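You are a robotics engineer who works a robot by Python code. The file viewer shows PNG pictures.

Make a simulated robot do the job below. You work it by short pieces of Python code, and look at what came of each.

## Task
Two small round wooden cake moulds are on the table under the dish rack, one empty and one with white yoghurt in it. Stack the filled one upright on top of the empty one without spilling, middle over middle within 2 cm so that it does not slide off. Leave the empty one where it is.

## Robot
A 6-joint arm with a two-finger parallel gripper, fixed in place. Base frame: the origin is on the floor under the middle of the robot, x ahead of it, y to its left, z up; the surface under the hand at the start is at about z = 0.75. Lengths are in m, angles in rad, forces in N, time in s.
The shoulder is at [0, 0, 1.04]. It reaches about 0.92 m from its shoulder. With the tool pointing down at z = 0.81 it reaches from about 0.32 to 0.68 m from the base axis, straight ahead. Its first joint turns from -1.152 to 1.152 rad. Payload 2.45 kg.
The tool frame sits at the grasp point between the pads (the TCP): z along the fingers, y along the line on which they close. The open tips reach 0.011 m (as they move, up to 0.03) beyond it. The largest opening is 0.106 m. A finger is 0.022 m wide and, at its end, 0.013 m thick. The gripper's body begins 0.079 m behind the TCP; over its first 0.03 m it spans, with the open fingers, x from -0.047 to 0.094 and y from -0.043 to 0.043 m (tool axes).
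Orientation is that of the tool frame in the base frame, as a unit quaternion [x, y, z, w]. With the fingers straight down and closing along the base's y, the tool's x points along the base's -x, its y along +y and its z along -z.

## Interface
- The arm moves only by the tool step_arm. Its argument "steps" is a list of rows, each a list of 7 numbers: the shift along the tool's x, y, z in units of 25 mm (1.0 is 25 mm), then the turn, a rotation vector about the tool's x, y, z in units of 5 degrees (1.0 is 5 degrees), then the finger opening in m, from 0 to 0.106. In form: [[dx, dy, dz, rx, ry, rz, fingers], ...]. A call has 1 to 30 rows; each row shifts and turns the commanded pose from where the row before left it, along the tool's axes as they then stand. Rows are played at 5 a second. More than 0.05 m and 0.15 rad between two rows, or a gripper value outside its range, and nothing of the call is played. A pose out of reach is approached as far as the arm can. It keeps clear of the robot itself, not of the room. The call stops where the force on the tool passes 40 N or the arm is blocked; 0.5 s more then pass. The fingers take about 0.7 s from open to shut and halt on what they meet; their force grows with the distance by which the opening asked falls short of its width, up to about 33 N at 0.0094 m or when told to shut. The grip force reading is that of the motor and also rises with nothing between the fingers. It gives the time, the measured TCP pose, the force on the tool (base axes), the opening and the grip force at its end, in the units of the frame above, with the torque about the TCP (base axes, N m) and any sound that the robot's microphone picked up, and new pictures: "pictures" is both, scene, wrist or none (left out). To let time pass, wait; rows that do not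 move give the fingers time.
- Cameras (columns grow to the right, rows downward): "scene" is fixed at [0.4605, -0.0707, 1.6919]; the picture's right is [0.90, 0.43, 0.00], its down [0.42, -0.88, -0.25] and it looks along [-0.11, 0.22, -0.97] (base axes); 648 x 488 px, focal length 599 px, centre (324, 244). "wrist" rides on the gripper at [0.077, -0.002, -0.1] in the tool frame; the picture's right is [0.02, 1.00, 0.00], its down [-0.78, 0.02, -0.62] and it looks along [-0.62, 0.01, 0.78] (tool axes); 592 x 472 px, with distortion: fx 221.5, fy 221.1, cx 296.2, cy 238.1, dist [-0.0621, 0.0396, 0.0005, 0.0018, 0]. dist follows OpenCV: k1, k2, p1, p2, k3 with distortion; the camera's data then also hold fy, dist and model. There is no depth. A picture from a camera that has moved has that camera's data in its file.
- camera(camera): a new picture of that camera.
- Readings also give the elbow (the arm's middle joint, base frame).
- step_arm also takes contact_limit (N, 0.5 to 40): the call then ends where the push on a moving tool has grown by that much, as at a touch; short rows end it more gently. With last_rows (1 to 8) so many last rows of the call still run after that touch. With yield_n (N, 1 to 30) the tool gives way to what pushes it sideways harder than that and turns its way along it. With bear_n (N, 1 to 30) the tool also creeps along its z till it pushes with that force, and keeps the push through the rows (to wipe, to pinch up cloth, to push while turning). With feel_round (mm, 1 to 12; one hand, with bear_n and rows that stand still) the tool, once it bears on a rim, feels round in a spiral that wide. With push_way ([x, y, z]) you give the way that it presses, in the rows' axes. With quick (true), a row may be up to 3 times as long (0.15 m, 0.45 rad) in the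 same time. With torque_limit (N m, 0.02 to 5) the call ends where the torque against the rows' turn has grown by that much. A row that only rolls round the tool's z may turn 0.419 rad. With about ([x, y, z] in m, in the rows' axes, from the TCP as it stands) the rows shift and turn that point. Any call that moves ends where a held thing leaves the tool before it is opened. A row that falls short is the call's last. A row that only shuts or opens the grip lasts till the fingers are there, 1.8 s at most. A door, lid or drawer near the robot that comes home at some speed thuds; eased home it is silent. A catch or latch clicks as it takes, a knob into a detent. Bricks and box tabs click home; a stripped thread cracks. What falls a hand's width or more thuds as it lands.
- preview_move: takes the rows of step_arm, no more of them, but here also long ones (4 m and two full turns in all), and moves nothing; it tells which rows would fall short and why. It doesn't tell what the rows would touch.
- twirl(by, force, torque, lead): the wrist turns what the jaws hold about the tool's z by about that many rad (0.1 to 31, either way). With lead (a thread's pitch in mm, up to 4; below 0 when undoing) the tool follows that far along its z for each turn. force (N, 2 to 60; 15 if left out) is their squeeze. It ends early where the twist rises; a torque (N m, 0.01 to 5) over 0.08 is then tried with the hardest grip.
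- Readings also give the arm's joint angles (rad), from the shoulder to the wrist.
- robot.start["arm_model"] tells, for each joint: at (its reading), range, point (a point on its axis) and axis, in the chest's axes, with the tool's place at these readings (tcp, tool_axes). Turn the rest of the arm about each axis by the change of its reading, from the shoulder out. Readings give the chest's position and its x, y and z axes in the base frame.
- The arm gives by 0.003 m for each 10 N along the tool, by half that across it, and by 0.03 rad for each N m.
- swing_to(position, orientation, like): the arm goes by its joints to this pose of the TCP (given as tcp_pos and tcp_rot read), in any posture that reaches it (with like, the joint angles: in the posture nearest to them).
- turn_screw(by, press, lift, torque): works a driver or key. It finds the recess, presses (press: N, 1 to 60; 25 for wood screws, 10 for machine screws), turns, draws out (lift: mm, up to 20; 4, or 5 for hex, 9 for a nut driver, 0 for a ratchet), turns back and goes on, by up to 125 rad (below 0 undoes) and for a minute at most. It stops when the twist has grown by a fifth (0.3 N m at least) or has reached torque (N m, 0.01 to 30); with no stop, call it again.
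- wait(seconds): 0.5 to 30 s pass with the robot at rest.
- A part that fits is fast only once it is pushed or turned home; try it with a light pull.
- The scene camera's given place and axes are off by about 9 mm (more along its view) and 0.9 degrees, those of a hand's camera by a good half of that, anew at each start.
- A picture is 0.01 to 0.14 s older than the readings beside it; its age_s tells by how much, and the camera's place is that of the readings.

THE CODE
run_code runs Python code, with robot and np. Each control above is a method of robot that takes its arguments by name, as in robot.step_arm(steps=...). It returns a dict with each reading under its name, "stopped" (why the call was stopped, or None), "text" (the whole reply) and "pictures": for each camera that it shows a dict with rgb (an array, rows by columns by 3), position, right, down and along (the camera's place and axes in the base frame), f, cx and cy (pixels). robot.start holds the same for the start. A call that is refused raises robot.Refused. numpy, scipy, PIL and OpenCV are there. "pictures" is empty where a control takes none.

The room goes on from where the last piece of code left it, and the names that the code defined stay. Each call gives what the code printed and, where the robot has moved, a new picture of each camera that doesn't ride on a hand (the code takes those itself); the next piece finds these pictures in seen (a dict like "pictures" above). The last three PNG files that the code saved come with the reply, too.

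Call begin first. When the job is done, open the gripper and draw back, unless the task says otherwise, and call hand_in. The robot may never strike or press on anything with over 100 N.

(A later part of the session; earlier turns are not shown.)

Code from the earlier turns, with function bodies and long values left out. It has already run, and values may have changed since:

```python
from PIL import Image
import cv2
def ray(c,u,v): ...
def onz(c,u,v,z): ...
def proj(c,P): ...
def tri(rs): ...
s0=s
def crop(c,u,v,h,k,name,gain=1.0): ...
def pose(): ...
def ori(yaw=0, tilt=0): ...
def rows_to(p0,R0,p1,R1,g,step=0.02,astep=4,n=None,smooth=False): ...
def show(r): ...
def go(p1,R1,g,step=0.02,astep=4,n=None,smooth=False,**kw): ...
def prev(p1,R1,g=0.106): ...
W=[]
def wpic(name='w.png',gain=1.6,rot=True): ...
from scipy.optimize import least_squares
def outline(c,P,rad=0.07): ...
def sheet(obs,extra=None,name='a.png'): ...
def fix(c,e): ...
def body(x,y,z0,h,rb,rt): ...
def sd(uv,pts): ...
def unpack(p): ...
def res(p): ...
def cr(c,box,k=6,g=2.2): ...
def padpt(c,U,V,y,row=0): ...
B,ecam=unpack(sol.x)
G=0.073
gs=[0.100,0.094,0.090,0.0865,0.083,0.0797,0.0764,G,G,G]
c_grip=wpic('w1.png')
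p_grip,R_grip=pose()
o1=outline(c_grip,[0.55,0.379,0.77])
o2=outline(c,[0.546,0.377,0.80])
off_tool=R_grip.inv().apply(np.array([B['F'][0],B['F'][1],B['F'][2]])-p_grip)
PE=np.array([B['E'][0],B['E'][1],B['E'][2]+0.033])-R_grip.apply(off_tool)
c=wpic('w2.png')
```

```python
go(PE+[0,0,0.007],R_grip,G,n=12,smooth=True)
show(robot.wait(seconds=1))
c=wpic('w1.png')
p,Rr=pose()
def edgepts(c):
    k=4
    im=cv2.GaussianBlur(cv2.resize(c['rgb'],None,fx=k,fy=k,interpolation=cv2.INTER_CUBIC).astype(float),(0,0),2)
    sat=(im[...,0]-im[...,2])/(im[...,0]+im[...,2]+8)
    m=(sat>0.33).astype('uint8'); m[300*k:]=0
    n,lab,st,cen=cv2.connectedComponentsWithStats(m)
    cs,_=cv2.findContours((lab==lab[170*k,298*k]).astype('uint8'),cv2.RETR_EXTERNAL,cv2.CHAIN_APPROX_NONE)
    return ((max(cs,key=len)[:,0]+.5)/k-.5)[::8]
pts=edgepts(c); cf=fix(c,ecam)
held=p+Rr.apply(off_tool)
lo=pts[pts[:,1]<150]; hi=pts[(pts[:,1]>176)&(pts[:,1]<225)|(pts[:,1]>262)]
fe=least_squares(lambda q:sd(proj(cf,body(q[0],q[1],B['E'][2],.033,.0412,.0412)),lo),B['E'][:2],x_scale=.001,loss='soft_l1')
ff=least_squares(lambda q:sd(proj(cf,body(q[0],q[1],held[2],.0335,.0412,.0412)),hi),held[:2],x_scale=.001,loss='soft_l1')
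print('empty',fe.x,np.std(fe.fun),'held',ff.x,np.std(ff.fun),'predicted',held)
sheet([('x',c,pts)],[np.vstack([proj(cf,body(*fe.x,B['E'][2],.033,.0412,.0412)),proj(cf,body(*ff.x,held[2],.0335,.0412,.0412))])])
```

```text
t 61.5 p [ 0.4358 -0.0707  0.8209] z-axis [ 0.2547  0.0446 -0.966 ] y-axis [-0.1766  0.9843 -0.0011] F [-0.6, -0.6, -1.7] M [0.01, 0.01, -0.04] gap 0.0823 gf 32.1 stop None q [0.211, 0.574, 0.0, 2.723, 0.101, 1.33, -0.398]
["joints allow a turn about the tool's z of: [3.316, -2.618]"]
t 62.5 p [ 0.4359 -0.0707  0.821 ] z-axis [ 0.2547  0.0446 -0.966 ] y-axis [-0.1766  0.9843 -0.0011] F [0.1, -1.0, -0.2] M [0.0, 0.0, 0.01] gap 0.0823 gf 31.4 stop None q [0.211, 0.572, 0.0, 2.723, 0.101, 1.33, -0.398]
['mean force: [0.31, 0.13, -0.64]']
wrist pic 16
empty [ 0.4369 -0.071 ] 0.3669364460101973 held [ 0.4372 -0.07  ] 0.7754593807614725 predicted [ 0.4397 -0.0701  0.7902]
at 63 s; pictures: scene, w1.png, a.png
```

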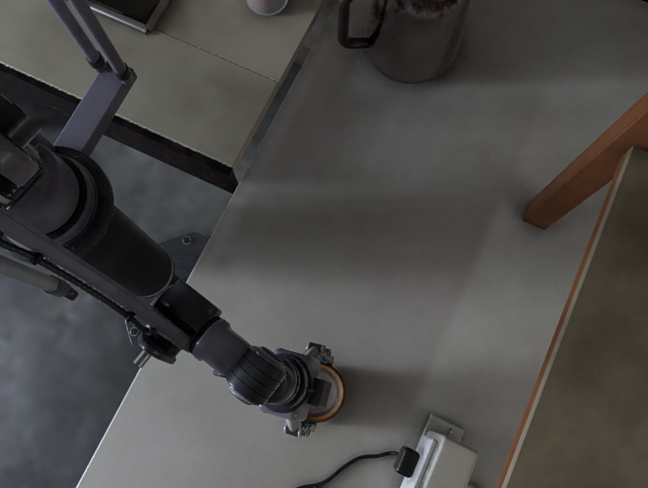

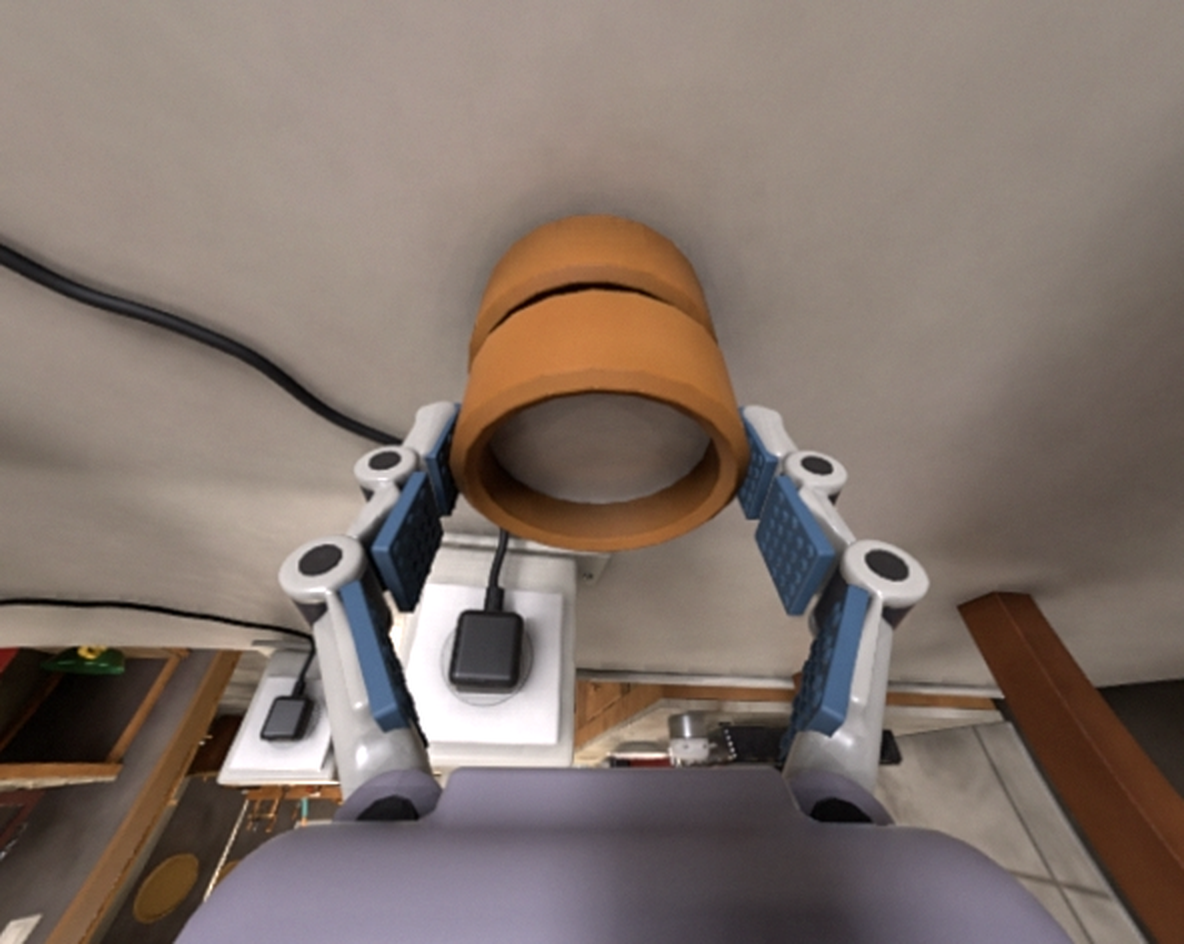

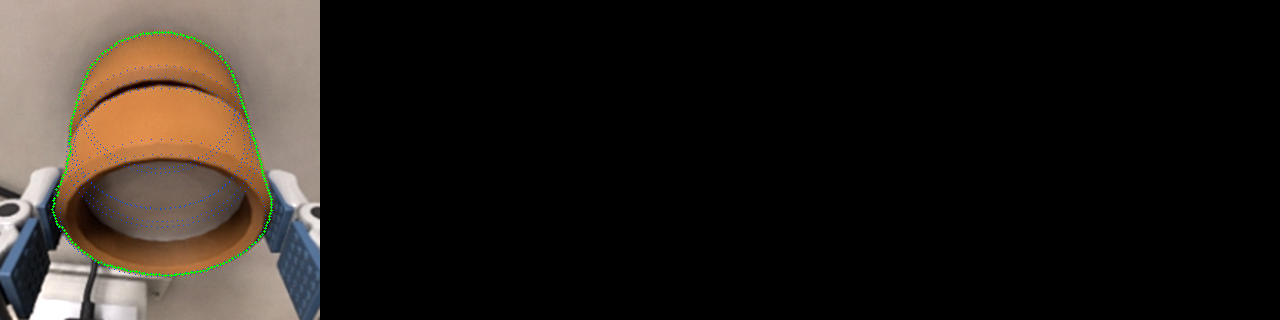

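```python
go([0.4346,-0.0716,0.8175],R_grip,G,n=5)
p,Rr=pose()
r=go([0.4346,-0.0716,0.8095],R_grip,G,step=0.0005,contact_limit=2.5)
show(robot.wait(seconds=1))
c=wpic('w1.png')
```

```text
t 63.8 p [ 0.4328 -0.0714  0.8166] z-axis [ 0.2547  0.0446 -0.966 ] y-axis [-0.1766  0.9843 -0.0011] F [-1.0, 0.3, -0.7] M [-0.04, 0.02, -0.01] gap 0.0823 gf 31.5 stop None q [0.213, 0.585, 0.0, 2.744, 0.101, 1.33, -0.401]
["joints allow a turn about the tool's z of: [3.316, -2.618]"]
t 67.3 p [ 0.4351 -0.0712  0.8113] z-axis [ 0.2551  0.0431 -0.966 ] y-axis [-0.1649  0.9863  0.0004] F [0.2, 0.5, -0.2] M [-0.01, -0.02, -0.01] gap 0.0823 gf 31.6 stop stopped in row 15: the force on the tool changed by as much as was asked; the commanded pose now lies on the row's line, as far along as the tool got q [0.211, 0.609, 0.0, 2.759, 0.098, 1.328, -0.391]
["joints allow a turn about the tool's z of: [3.316, -2.618]", "stopped in row 15: the force on the tool changed by as much as was asked; the commanded pose now lies on the row's line, as far along as the tool got"]
t 68.3 p [ 0.4351 -0.0712  0.8113] z-axis [ 0.2551  0.0431 -0.966 ] y-axis [-0.1649  0.9863  0.0004] F [-0.3, -0.3, 0.3] M [-0.05, 0.02, -0.03] gap 0.0823 gf 31.7 stop None q [0.211, 0.609, 0.0, 2.759, 0.098, 1.328, -0.391]
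['mean force: [0.1, -0.04, -0.11]']
wrist pic 17
at 68 s; pictures: scene, w1.png
```

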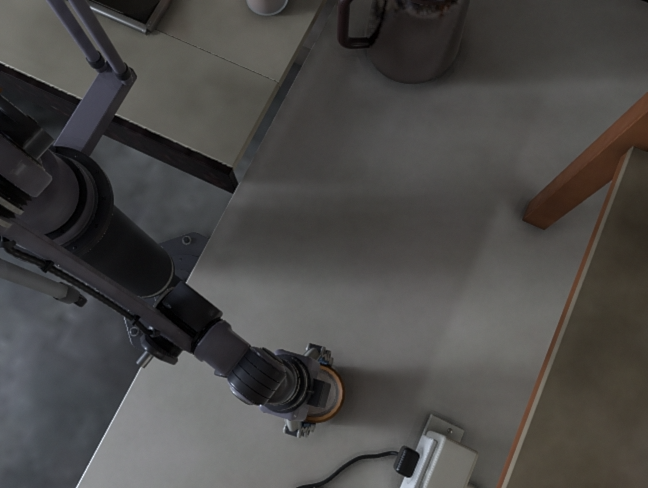

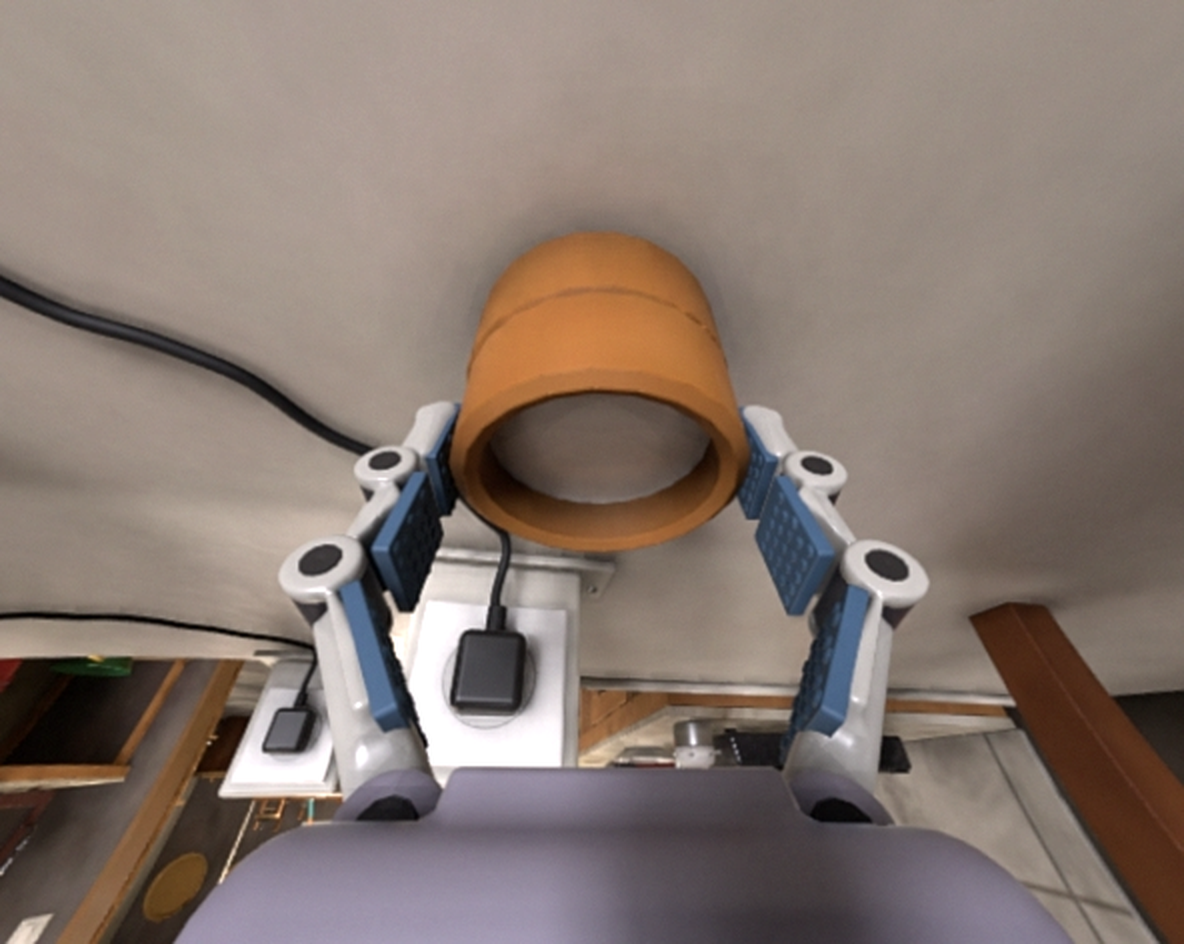

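```python
show(robot.step_arm(steps=[[0,0,0,0,0,0,g] for g in [0.0765,0.080,0.0835,0.087,0.092,0.099,0.106,0.106]]))
c=wpic('w1.png')
```

```text
t 70.9 p [ 0.4351 -0.0712  0.8112] z-axis [ 0.2551  0.0431 -0.966 ] y-axis [-0.1649  0.9863  0.0004] F [-0.3, 0.7, -0.1] M [-0.01, 0.0, 0.03] gap 0.1059 gf 0.1 stop None q [0.211, 0.609, 0.0, 2.759, 0.098, 1.328, -0.391]
['mean force: [0.06, 0.02, -0.18]', "joints allow a turn about the tool's z of: [3.316, -2.618]"]
wrist pic 18
at 71 s; pictures: scene, w1.png
```

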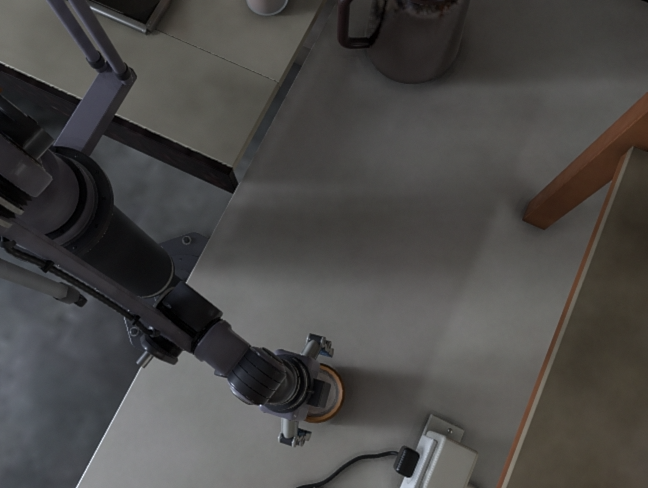

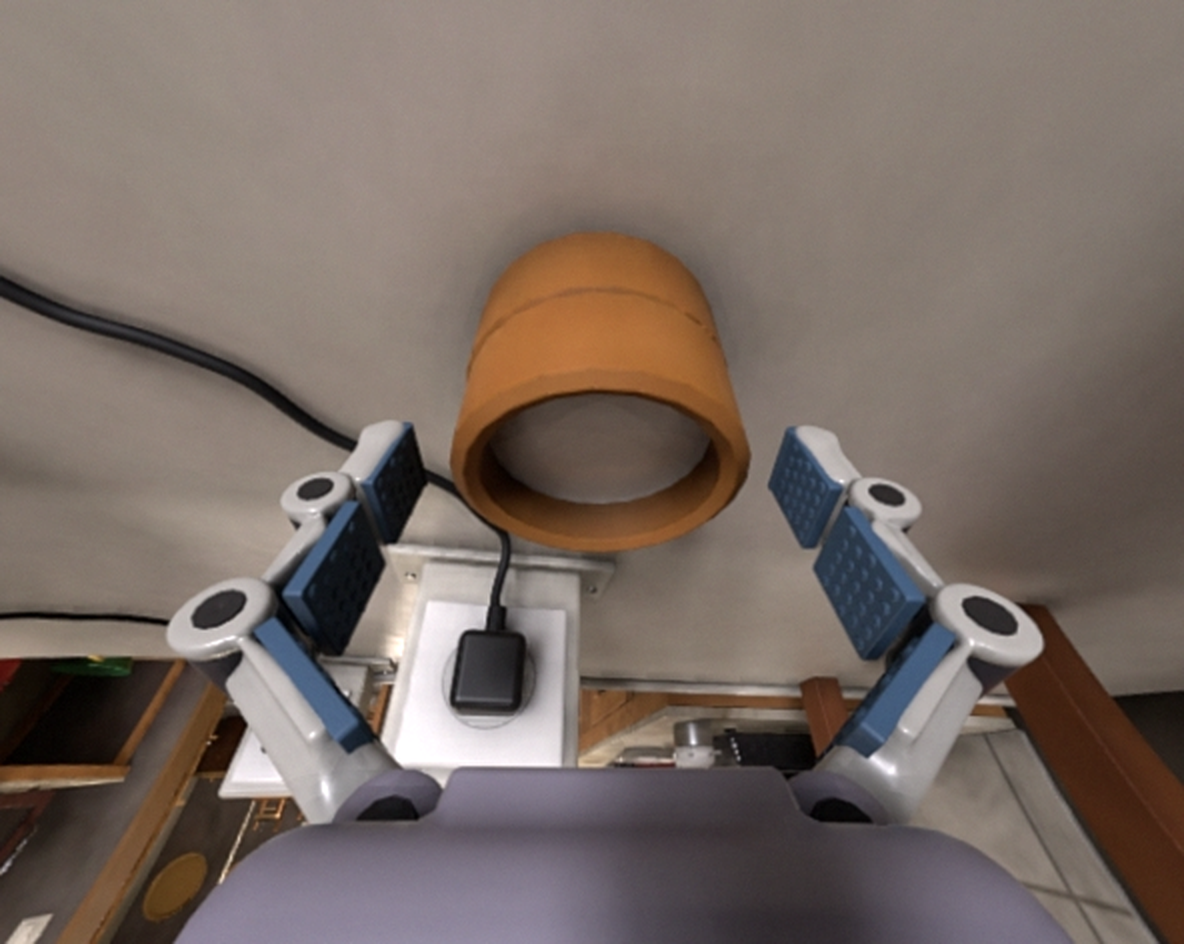

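```python
p,Rr=pose()
go(p+[0,0,0.08],Rr,0.106,n=14,smooth=True)
go([0.42,-0.02,0.92],ori(-50,5),0.106)
c1=wpic('w1.png')
go([0.39,0.14,1.0],ori(0,0),0.106)
show(robot.wait(seconds=5))
c2=wpic('w2.png')
sc=robot.camera(camera='scene')['pictures']['scene']
Image.fromarray(np.hstack([np.array(crop(s0,314,393,50,6,None,1.8)),np.array(crop(sc,314,393,50,6,None,1.8))])).save('a.png')
z0=B['E'][2]
oo=[(c_,outline(c_,[.438,-.07,.78])) for c_ in (c1,c2,W[18])]
def rs(q):
    P=np.vstack([body(q[0],q[1],z0,.032,.0412,.0412),body(q[2],q[3],z0+.0315,.033,.0412,.0412)])
    return np.concatenate([sd(proj(fix(c_,ecam),P),o) for c_,o in oo[:2]])
f=least_squares(rs,[.438,-.07,.438,-.07],x_scale=.001,loss='soft_l1');print('lower, upper',f.x,np.std(f.fun))
```

```text
t 74.0 p [ 0.4349 -0.0709  0.8905] z-axis [ 0.2551  0.0431 -0.966 ] y-axis [-0.1649  0.9863  0.0004] F [0.6, 0.6, -0.2] M [0.02, -0.01, -0.01] gap 0.1059 gf 0.1 stop None q [0.209, 0.346, 0.0, 2.464, 0.098, 1.328, -0.389]
["joints allow a turn about the tool's z of: [3.316, -2.618]"]
t 77.7 p [ 0.4191 -0.0193  0.9184] z-axis [ 0.0529 -0.071  -0.9961] y-axis [ 0.7662  0.6426 -0.0051] F [-0.3, -1.0, 0.3] M [-0.01, 0.02, 0.04] gap 0.1059 gf 0.0 stop None q [0.009, 0.307, 0.0, 2.307, -0.072, 1.518, 0.867]
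["joints allow a turn about the tool's z of: [2.094, -3.84]"]
wrist pic 19
t 80.7 p [0.3905 0.1389 1.0031] z-axis [ 0.002  0.006 -1.   ] y-axis [-0.002  1.     0.006] F [-0.4, -0.4, 0.4] M [-0.01, -0.02, 0.0] gap 0.1059 gf 0.1 stop None q [-0.34, 0.169, 0.0, 1.995, 0.003, 1.567, 0.337]
["joints allow a turn about the tool's z of: [2.618, -3.316]"]
t 85.7 p [0.3905 0.1387 1.0029] z-axis [ 0.     0.006 -1.   ] y-axis [0.    1.    0.006] F [-0.2, 0.0, 0.1] M [0.0, 0.02, 0.0] gap 0.1059 gf 0.0 stop None q [-0.339, 0.169, 0.0, 1.997, 0.005, 1.567, 0.339]
['mean force: [-0.05, 0.09, -0.02]']
wrist pic 20
lower, upper [ 0.4382 -0.0696  0.4376 -0.0669] 0.6573885062744187
at 86 s; pictures: scene, w1.png, w2.png, a.png
```

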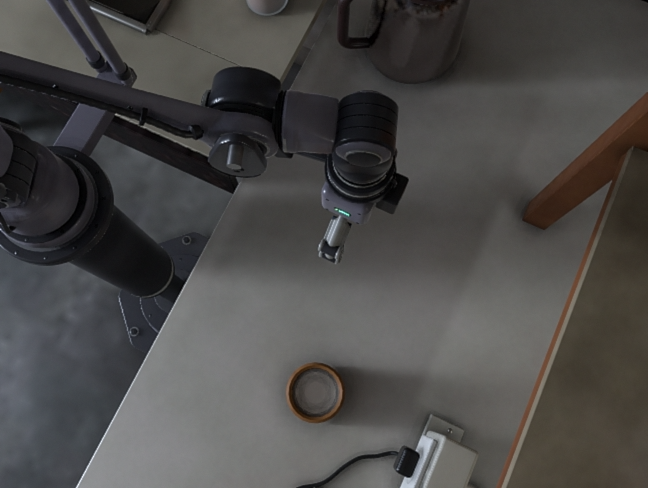

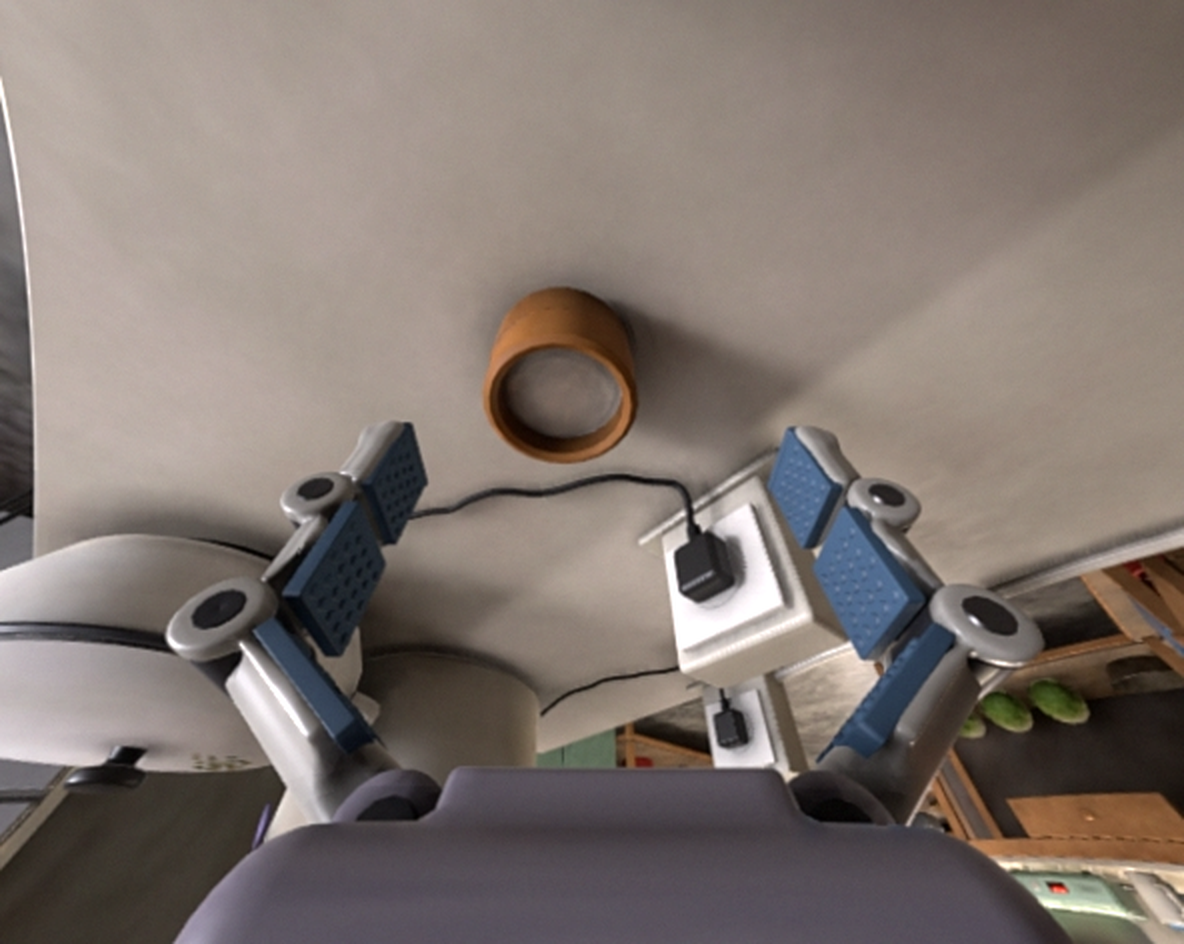

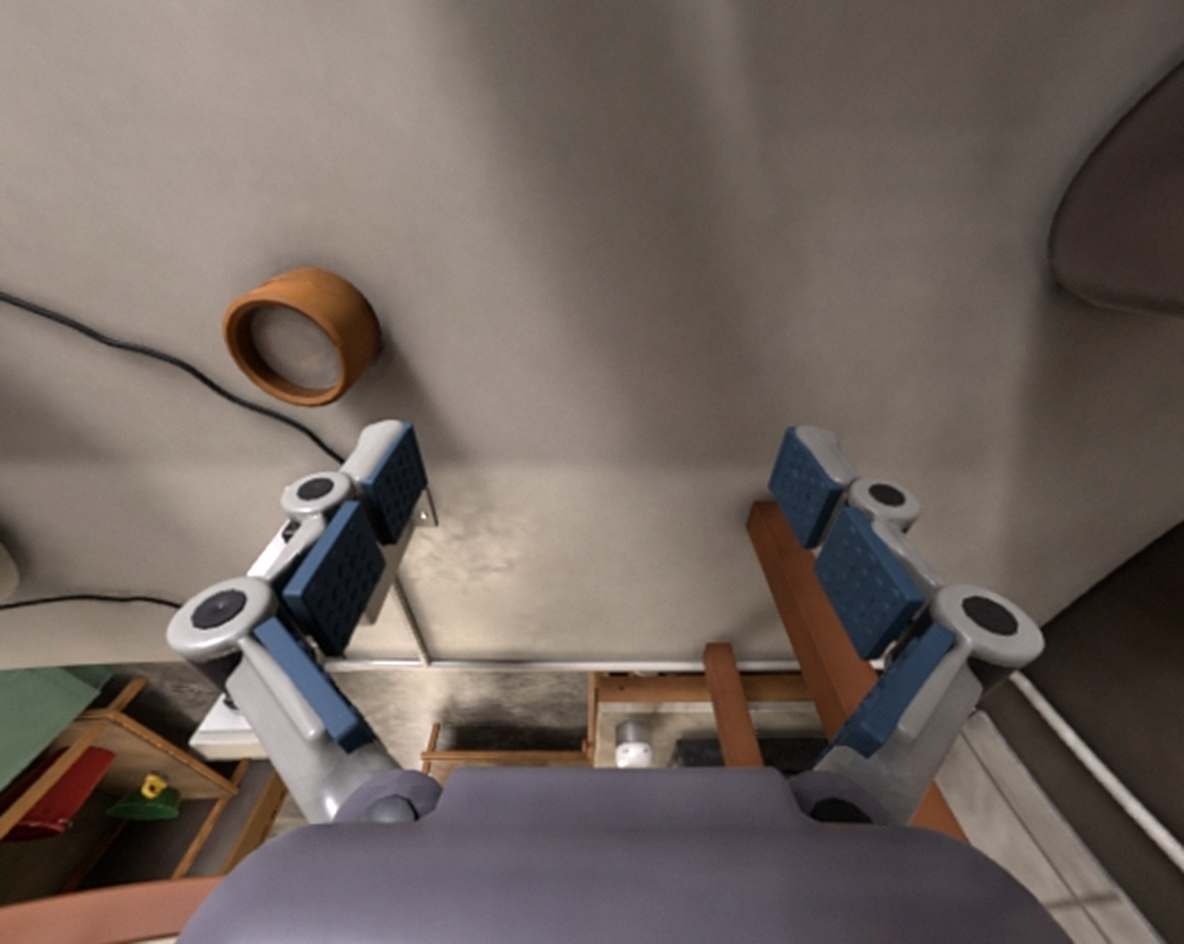

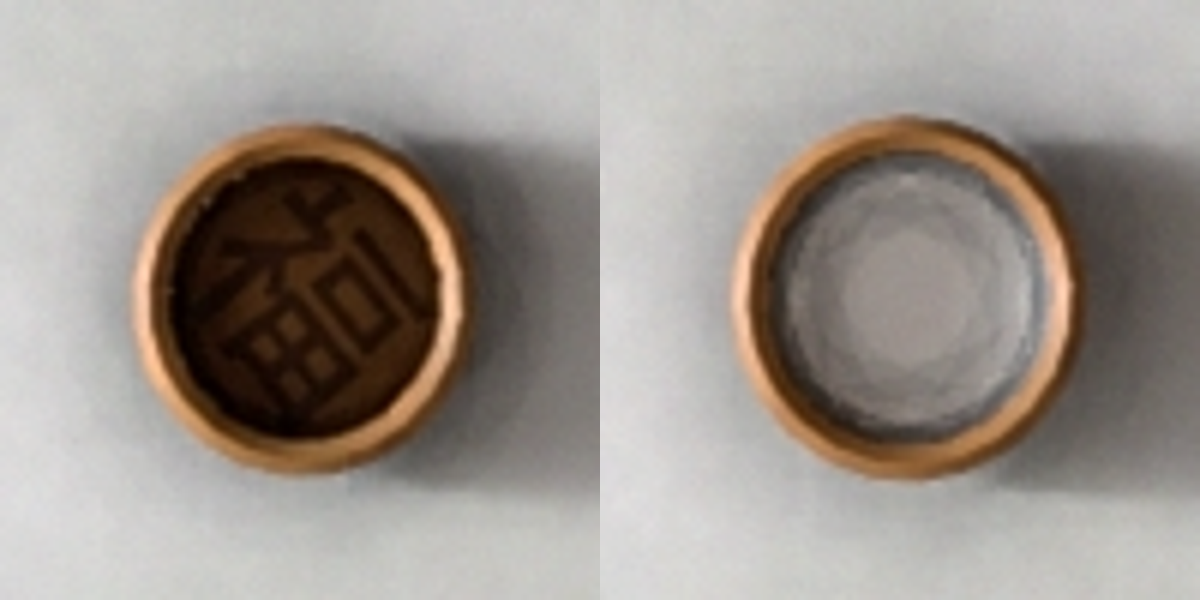

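Request:
hand_in()

```text
Handed in.
```

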